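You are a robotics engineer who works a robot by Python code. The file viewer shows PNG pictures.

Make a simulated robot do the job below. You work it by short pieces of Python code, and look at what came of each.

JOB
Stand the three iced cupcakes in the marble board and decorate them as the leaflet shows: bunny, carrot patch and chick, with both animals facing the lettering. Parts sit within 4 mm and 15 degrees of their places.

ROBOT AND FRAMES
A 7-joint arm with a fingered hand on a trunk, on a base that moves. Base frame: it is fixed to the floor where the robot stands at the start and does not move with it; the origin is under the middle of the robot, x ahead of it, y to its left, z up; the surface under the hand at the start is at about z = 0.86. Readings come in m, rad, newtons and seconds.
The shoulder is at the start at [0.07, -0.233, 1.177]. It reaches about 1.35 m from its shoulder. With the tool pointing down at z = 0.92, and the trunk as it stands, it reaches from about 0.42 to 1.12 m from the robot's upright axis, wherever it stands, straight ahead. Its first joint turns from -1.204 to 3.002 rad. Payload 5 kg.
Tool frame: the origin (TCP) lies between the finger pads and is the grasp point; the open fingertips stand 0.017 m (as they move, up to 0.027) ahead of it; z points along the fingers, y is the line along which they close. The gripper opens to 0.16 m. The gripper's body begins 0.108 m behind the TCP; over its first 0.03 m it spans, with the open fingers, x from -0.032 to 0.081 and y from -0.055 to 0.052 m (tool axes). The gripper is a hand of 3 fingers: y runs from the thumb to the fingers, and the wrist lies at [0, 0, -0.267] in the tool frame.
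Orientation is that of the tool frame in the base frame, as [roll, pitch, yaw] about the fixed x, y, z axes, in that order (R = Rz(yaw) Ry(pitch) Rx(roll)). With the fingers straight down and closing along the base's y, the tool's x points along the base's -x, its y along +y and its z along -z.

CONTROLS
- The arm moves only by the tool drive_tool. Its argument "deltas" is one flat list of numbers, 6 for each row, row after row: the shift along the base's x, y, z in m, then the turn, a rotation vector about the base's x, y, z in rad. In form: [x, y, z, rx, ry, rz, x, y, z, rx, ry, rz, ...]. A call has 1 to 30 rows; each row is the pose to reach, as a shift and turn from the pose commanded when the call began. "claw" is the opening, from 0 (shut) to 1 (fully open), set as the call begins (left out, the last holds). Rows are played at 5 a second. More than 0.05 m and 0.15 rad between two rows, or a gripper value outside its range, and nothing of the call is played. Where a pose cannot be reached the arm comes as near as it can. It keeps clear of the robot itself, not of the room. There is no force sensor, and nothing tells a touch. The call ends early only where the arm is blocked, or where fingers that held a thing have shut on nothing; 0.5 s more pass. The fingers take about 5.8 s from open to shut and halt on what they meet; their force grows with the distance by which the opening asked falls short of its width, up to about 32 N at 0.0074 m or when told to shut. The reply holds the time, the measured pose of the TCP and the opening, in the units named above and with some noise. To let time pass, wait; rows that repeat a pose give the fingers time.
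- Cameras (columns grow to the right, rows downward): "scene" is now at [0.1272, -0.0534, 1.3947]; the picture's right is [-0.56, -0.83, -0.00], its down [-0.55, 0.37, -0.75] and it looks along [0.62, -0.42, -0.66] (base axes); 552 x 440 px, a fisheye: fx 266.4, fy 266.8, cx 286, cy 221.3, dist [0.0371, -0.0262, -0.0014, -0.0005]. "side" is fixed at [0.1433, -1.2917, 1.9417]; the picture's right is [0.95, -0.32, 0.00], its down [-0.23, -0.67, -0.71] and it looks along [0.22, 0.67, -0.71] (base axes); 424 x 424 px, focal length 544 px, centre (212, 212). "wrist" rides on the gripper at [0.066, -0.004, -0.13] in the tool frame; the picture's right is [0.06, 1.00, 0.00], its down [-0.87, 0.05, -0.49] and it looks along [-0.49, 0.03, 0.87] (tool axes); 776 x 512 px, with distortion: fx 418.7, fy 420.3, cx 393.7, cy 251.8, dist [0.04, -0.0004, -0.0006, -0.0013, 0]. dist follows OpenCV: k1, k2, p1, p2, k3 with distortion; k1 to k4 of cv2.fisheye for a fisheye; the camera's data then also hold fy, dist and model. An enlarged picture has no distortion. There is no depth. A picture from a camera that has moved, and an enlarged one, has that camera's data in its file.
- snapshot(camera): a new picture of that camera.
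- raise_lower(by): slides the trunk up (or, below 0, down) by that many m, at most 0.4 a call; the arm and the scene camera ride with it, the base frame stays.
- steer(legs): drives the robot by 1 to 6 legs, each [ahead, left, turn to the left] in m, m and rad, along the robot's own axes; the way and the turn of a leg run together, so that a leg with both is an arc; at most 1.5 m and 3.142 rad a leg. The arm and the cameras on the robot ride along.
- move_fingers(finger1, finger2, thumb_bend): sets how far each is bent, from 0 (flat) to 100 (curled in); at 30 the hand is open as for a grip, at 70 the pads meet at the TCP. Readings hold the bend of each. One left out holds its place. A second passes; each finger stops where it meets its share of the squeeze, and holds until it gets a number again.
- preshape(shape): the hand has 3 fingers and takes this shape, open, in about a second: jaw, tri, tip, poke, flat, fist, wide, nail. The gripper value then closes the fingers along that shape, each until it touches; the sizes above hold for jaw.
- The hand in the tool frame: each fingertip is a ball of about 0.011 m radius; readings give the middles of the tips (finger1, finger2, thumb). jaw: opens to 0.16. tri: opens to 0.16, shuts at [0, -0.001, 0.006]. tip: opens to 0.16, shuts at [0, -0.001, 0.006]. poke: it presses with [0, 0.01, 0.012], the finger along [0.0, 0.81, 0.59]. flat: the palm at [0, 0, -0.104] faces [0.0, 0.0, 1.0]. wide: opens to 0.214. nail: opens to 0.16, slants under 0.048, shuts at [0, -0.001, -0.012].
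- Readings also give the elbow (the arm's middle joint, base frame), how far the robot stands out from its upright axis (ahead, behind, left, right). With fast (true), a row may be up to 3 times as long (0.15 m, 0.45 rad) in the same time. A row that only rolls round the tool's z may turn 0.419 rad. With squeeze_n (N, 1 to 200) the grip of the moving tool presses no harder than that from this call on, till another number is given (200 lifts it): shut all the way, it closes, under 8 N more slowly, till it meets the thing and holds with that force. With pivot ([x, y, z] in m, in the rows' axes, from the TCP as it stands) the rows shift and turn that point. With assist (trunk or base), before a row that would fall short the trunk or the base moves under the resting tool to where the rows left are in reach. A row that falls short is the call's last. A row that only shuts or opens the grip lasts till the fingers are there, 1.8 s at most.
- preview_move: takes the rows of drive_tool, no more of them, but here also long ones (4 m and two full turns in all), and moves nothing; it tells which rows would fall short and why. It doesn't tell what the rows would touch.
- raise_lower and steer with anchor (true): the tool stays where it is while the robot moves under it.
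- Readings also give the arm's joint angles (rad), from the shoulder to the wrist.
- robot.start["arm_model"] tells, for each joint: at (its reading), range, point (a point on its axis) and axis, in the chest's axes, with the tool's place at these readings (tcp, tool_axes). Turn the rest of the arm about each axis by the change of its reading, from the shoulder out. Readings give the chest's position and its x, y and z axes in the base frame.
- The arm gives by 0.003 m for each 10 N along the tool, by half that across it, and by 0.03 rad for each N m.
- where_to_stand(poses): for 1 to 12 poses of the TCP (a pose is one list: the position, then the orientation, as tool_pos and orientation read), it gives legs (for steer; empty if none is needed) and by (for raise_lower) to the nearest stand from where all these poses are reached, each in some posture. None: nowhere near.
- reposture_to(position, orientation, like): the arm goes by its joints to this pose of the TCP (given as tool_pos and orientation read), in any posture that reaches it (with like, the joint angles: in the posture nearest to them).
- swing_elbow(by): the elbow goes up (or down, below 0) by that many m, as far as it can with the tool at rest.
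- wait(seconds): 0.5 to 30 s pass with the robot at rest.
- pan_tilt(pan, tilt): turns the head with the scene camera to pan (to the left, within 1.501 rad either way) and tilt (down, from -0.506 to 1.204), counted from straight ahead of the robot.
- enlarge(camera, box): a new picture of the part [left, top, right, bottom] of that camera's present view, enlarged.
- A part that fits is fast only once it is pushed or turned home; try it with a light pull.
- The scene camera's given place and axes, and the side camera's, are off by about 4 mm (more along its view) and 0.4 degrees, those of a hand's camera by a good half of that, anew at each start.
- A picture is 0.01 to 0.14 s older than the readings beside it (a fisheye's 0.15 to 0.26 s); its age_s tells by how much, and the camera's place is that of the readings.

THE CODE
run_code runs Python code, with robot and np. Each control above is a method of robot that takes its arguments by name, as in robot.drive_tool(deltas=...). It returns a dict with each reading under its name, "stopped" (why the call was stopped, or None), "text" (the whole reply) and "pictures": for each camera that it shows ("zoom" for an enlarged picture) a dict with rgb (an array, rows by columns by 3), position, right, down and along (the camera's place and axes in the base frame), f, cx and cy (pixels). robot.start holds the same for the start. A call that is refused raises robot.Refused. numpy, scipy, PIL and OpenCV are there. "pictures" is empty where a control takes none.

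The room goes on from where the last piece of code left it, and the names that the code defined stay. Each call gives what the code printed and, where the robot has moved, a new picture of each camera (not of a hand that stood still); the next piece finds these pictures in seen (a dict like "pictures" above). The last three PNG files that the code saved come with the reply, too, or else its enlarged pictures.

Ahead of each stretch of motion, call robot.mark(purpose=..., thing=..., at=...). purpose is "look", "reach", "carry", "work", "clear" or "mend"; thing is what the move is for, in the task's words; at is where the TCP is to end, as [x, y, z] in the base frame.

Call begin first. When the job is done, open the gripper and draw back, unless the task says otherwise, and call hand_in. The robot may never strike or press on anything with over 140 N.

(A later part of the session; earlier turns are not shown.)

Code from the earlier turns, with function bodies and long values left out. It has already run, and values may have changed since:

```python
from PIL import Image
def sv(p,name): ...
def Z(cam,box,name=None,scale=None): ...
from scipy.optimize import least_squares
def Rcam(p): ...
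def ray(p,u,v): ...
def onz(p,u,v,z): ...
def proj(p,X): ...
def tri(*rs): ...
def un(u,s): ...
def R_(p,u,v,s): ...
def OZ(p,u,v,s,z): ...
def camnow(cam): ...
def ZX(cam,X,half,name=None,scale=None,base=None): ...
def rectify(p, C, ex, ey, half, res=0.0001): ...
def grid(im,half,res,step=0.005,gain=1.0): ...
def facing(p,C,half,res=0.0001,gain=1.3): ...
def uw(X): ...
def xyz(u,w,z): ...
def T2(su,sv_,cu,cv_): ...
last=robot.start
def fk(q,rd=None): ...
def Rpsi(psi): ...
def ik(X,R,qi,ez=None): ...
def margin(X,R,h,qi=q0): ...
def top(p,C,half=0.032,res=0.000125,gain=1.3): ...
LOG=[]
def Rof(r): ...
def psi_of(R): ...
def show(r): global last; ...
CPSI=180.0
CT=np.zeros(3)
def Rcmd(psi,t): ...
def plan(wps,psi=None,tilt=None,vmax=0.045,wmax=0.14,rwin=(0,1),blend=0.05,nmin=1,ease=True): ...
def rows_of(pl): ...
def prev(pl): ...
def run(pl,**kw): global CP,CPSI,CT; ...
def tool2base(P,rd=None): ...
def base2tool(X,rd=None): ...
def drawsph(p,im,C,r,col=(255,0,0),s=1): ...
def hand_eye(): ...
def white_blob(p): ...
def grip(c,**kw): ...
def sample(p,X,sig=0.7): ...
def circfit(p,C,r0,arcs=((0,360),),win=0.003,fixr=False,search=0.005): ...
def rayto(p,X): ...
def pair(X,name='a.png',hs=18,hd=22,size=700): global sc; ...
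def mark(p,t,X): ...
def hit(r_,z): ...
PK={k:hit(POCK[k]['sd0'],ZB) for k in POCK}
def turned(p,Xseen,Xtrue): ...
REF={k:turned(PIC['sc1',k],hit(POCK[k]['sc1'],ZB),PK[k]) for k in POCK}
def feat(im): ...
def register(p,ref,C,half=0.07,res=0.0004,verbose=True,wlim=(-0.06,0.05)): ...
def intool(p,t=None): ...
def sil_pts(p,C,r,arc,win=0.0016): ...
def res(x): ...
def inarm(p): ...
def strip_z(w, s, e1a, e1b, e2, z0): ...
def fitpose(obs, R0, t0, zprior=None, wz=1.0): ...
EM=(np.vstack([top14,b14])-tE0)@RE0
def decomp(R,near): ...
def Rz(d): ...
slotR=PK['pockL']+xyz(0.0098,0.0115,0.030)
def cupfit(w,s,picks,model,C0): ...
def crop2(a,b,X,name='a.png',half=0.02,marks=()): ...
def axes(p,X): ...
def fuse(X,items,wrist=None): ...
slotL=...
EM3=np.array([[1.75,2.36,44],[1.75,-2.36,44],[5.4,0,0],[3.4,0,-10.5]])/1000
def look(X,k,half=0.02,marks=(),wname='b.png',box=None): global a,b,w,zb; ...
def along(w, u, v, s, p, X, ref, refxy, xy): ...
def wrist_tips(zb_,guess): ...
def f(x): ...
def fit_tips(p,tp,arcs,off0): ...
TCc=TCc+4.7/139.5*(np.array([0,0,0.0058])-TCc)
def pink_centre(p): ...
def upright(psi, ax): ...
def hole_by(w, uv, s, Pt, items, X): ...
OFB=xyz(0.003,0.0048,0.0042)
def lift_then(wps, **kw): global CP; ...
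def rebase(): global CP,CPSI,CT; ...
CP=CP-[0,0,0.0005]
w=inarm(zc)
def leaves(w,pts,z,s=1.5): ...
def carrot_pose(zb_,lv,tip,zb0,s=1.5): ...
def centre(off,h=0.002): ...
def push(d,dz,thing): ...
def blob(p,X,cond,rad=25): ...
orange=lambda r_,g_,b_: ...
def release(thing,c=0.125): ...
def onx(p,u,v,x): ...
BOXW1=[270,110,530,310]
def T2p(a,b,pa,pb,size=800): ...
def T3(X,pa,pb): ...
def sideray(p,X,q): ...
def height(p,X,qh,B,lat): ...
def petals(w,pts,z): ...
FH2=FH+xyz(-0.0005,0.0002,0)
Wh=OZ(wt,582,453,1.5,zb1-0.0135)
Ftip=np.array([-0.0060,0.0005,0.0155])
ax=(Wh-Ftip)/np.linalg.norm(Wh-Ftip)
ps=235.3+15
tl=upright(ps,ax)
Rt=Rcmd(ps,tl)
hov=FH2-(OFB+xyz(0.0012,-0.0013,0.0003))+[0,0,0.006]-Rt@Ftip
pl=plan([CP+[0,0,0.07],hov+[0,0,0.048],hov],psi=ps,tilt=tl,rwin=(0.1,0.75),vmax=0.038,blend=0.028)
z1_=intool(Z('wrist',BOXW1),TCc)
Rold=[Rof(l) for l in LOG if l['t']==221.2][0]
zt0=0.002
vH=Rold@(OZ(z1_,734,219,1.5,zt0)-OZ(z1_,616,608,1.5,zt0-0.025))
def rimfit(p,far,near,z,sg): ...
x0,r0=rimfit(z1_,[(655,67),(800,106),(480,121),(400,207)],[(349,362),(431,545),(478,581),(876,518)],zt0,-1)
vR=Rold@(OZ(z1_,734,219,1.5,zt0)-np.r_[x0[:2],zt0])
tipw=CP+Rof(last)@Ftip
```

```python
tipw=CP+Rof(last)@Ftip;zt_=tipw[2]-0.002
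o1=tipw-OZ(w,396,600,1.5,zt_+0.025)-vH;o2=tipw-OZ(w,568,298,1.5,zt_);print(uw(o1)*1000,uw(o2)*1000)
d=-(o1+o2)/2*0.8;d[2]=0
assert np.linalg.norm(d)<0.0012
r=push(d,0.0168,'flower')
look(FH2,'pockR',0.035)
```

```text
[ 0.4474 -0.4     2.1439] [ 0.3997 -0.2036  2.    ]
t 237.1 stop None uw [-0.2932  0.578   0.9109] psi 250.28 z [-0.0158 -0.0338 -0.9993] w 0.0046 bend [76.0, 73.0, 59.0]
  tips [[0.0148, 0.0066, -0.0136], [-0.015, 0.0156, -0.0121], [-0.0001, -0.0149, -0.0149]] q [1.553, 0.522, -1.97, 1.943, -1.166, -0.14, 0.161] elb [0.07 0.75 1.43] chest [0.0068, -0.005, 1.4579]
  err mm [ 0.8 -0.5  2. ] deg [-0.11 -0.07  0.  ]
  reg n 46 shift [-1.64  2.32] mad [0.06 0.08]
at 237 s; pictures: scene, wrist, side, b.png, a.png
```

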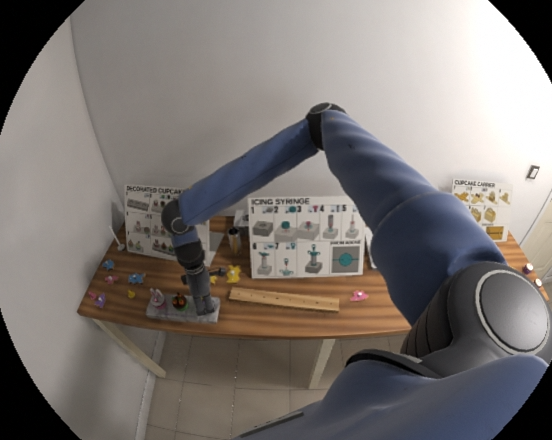

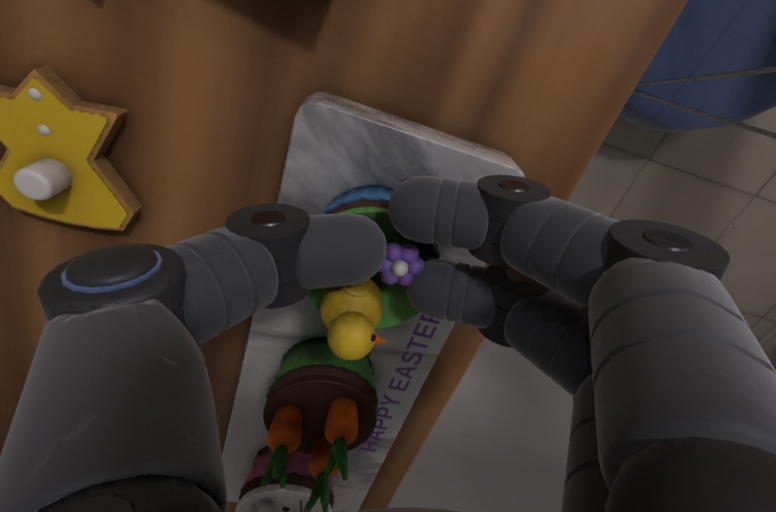

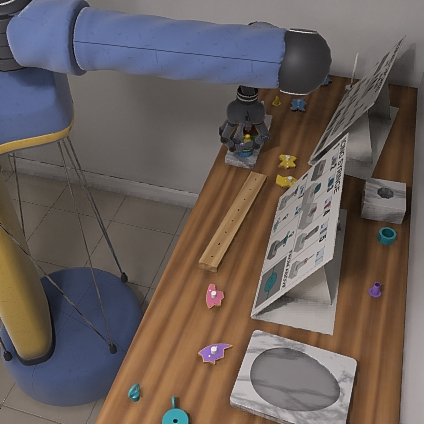

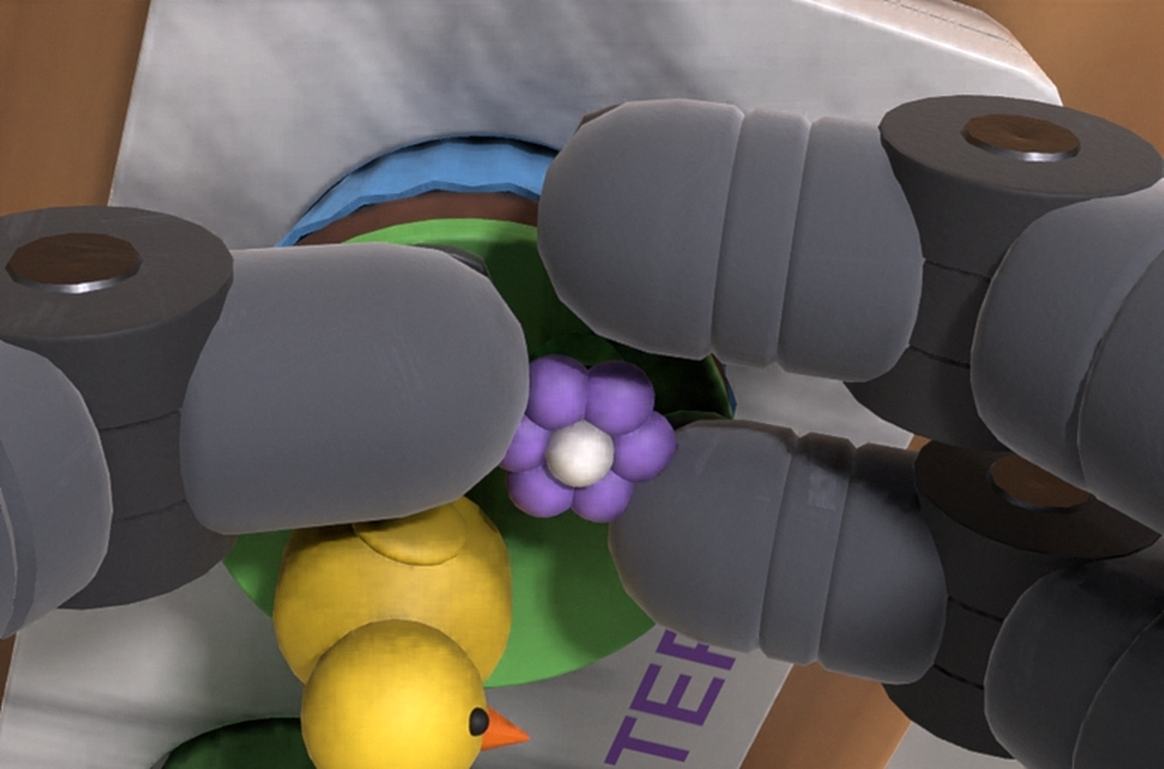

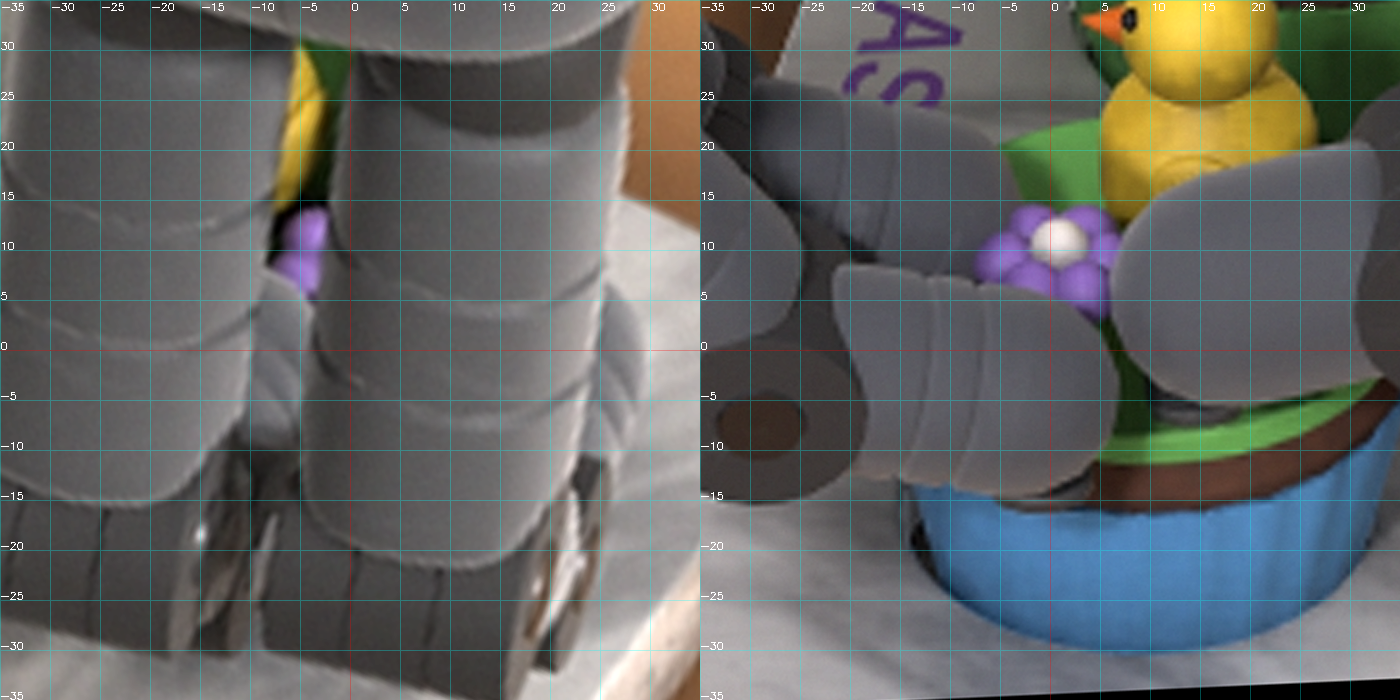

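```python
mark('clear','flower',CP+[0,0,0.12])
g=CP+[0,0,0.0012]
r=run([(g,CPSI,CT),(g,CPSI,CT)],claw=0.135)
look(FH2,'pockR',0.035)
```

```text
t 238.0 stop None uw [-0.2932  0.5779  0.9108] psi 250.28 z [-0.0158 -0.0338 -0.9993] w 0.0162 bend [72.0, 70.0, 55.0]
  tips [[0.0153, 0.0157, -0.0131], [-0.0155, 0.0208, -0.0117], [0.0005, -0.0215, -0.0134]] q [1.553, 0.522, -1.97, 1.943, -1.166, -0.141, 0.161] elb [0.07 0.75 1.43] chest [0.0067, -0.005, 1.4578]
  err mm [ 0.8 -0.6  0.7] deg [-0.11 -0.07  0.  ]
  reg n 43 shift [-1.5   2.51] mad [0.07 0.08]
at 238 s; pictures: scene, wrist, side, b.png, a.png
```

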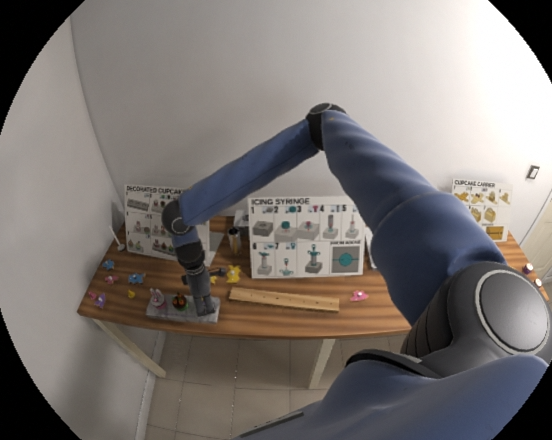

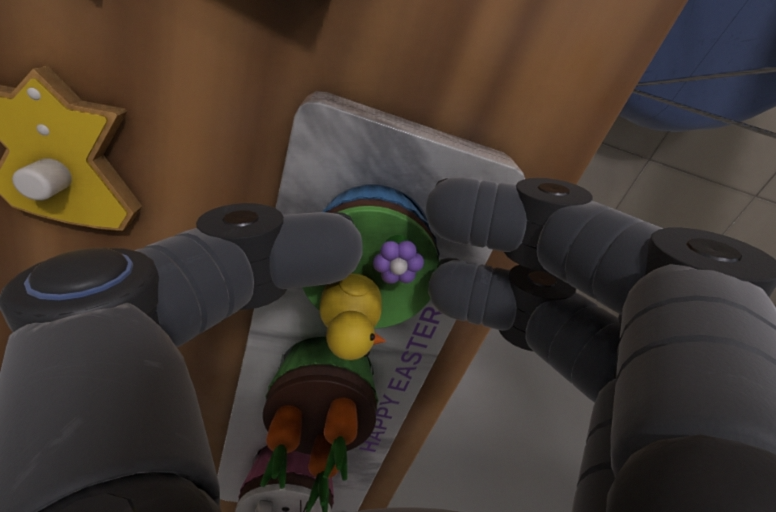

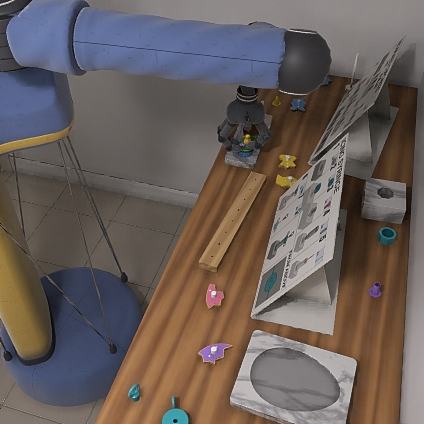

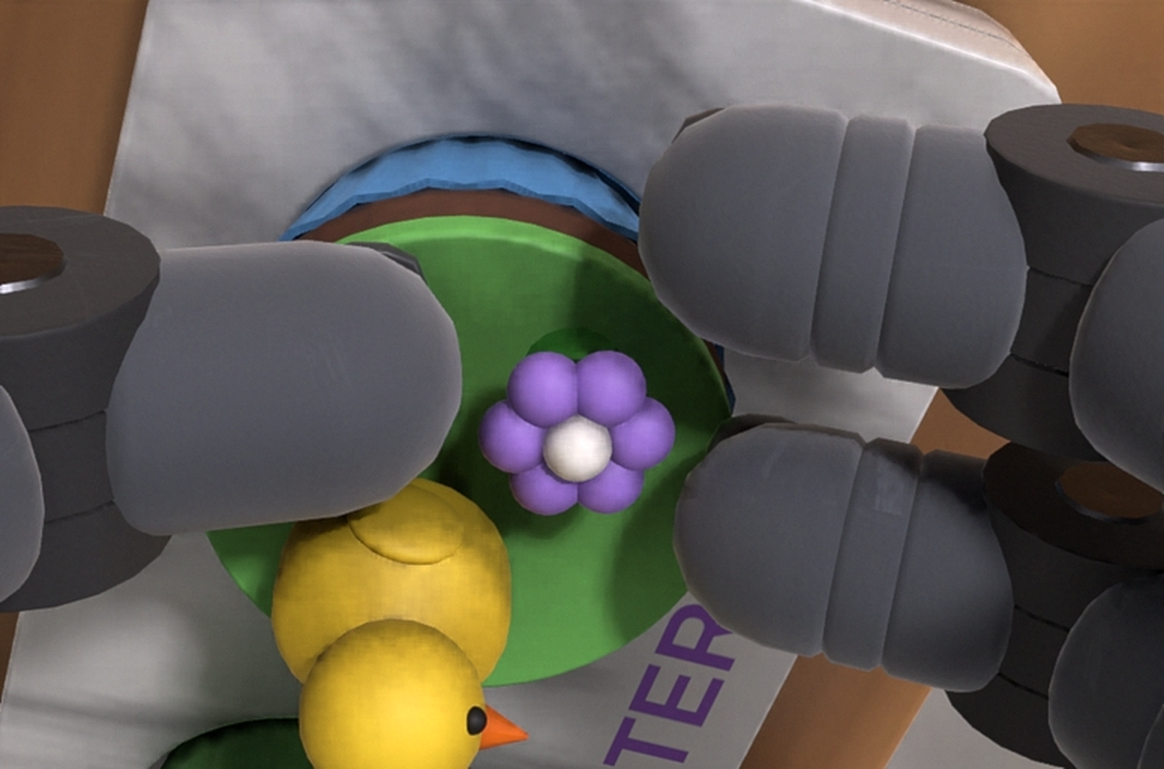

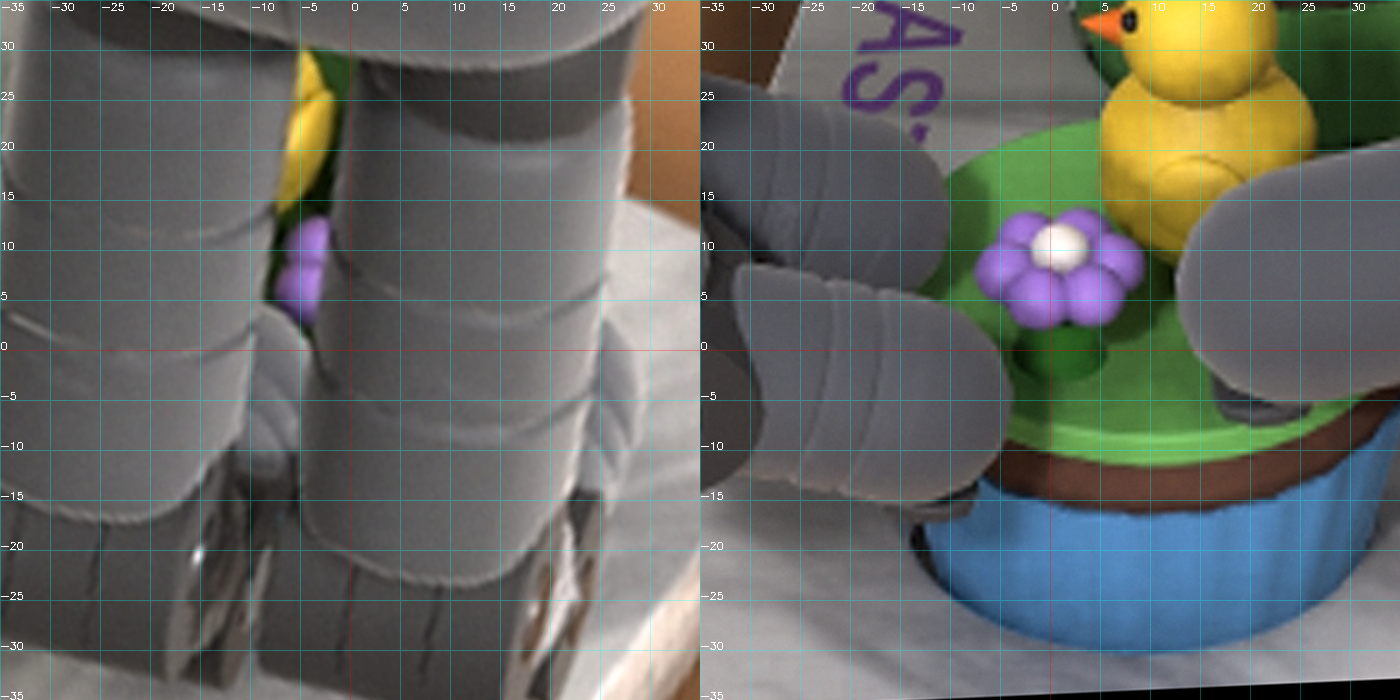

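```python
end=CP+xyz(0.05,-0.01,0.20)
mark('clear','decorated cupcakes',end)
pl=plan([CP+xyz(0.001,0,0.10),end],psi=235.3,tilt=[0,0,0],rwin=(0.35,1.0),vmax=0.025,blend=0.04)
print([np.round(uw(p_[0]),3).tolist() for p_ in pl])
r=run(pl,claw=1.0)
Xm=PK['pockM']+[0,0,0.035]
aA,bA=pair(Xm,name='a.png',hs=42,hd=36,size=800)
Z('scene',[115,178,220,272],'b.png',2)
```

```text
[[-0.294, 0.579, 0.916], [-0.294, 0.579, 0.927], [-0.294, 0.579, 0.944], [-0.293, 0.579, 0.967], [-0.292, 0.578, 0.991], [-0.287, 0.577, 1.015], [-0.279, 0.576, 1.038], [-0.269, 0.574, 1.059], [-0.259, 0.572, 1.08], [-0.251, 0.57, 1.095], [-0.246, 0.569, 1.105], [-0.244, 0.569, 1.11]]
t 240.8 stop None uw [-0.2444  0.5676  1.11  ] psi 235.61 z [-0.005  -0.0016 -1.    ] w 0.1602 bend [30.0, 30.0, 30.0]
  tips [[0.0144, 0.0916, 0.007], [-0.0146, 0.0904, 0.0055], [-0.0001, -0.0916, 0.0049]] q [1.908, 0.597, -1.967, 2.192, -1.246, 0.105, 0.588] elb [0.13 0.73 1.6 ] chest [0.0067, -0.0055, 1.4566]
  err mm [-0.4 -0.9 -0.1] deg [-0.09  0.29  0.31]
at 241 s; pictures: scene, wrist, side, a.png, b.png
```

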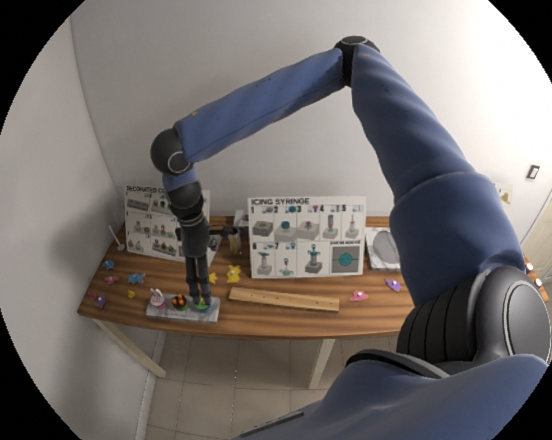

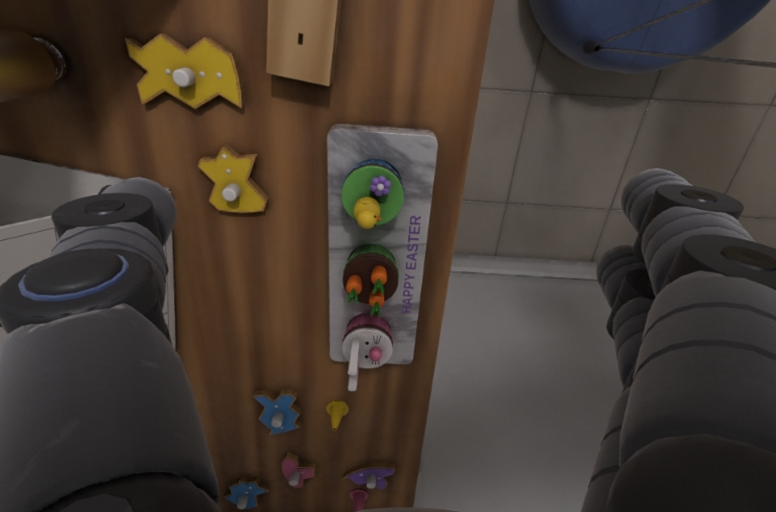

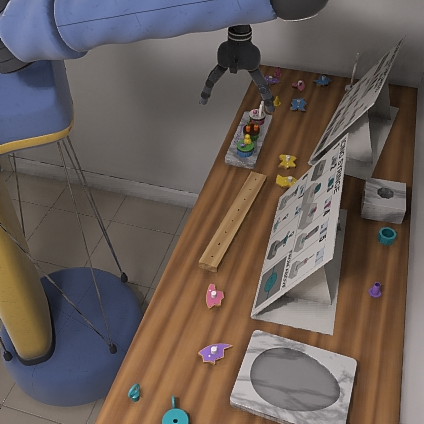

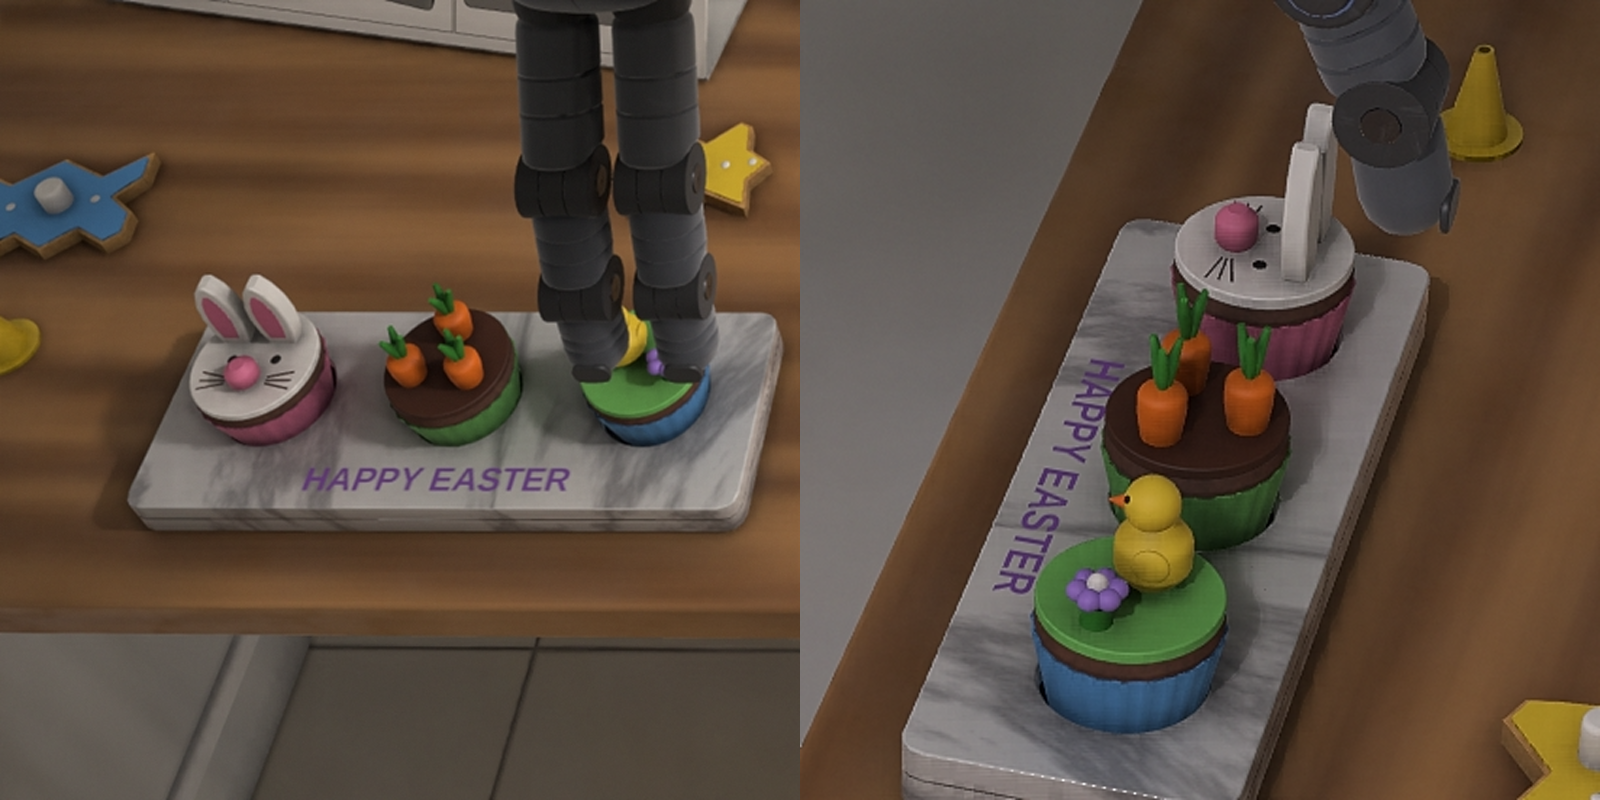

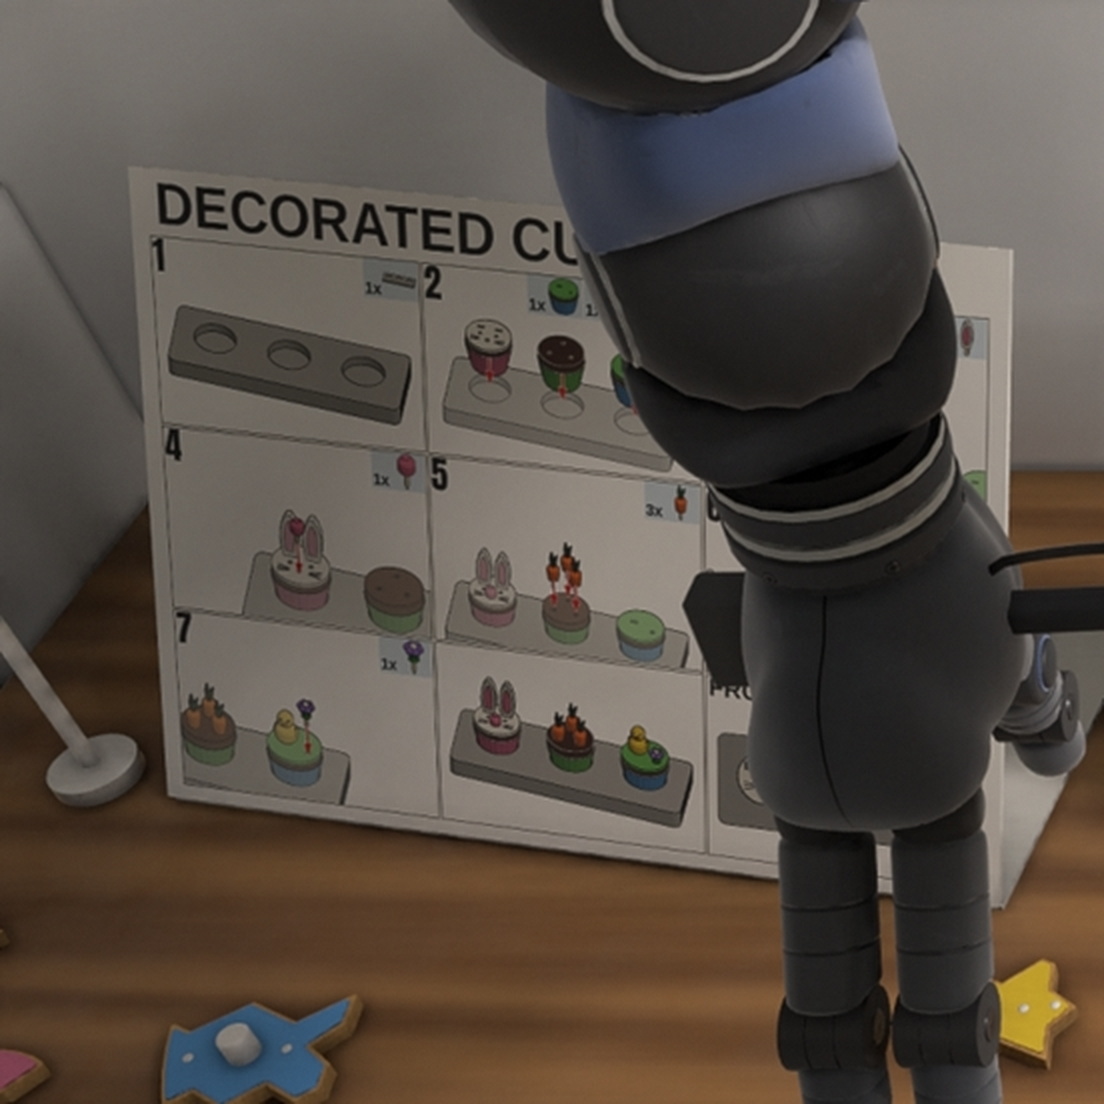

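```python
XB=PK['pockL']+[0,0,0.030]
a,b=pair(XB,name=None,hs=13,hd=15);a=register(a,REF['pockL'],PK['pockL'])
XB2=XB+[0,0,0.012]
crop2(a,b,XB2,half=0.04,marks=[slotL,slotR,slotR+xyz(0.006,-0.0,0),slotR+[0,0,0.044],slotL+[0,0,0.044]])
zW=Z('wrist',[300,115,470,400]);wW=inarm(zW)
zt_=0.9095
ims=[]
for k in ('pockL','pockM','pockR'):
    C_=PK[k]-OFB;C_[2]=zt_
    u_,v_=proj(inarm(seen['wrist']),C_)[0]
    ims.append(top(inarm(Z('wrist',[u_-60,v_-55,u_+60,v_+55])),C_,half=0.04,res=0.00016,gain=1.6))
Image.fromarray(np.hstack(ims)).save('b.png')
print(EM if 'EM' in globals() else '', EM3)
```

```text
reg n 49 shift [-2.09  1.2 ] mad [0.05 0.02]
[[ 0.0016  0.0024  0.044 ]
 [ 0.0018 -0.0023  0.044 ]
 [-0.0017 -0.0024  0.044 ]
 [-0.0018  0.0024  0.044 ]
 [ 0.0049  0.0006  0.    ]] [[ 0.0018  0.0024  0.044 ]
 [ 0.0018 -0.0024  0.044 ]
 [ 0.0054  0.      0.    ]
 [ 0.0034  0.     -0.0105]]
at 241 s; pictures: a.png, b.png
```

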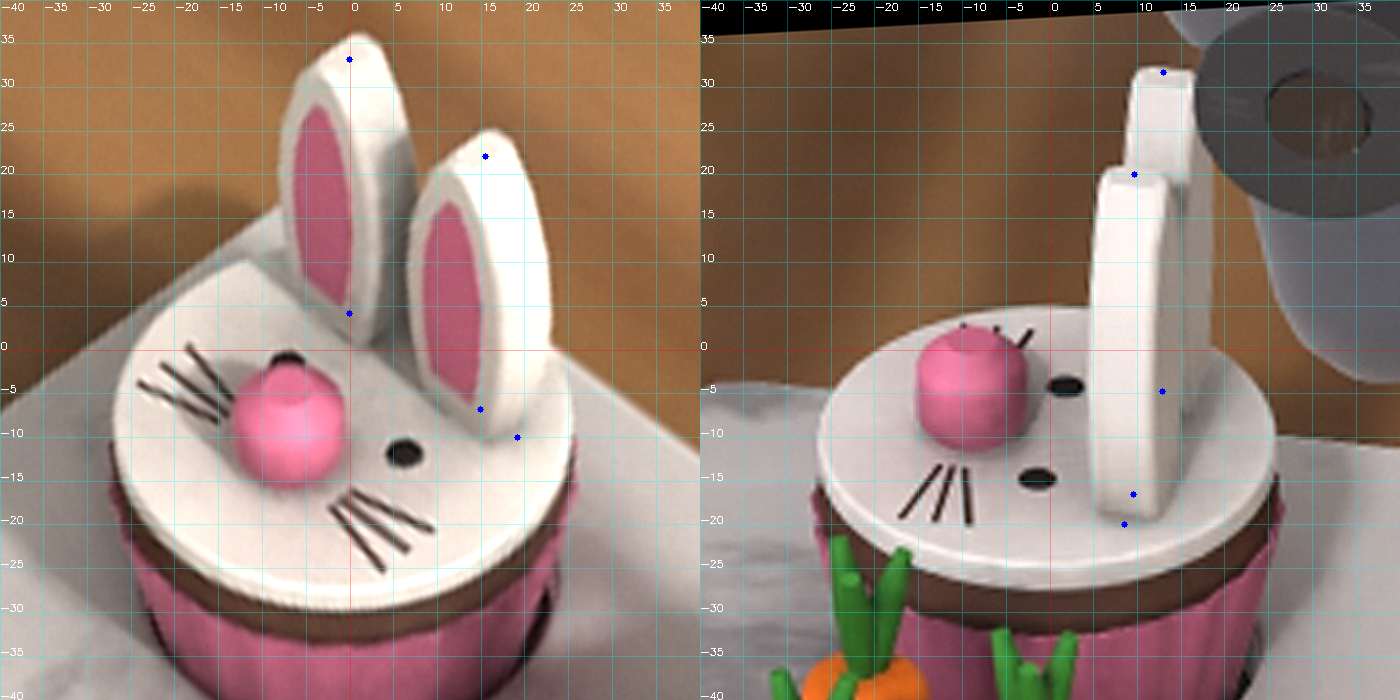

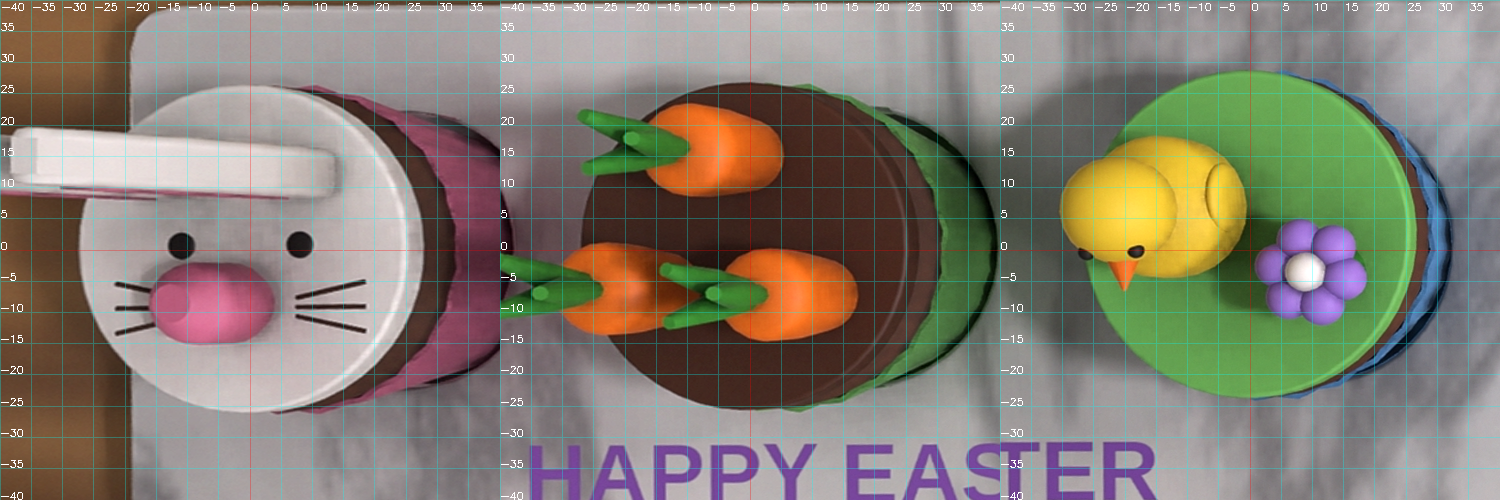

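Request:
hand_in()

```text
Handed in.
```

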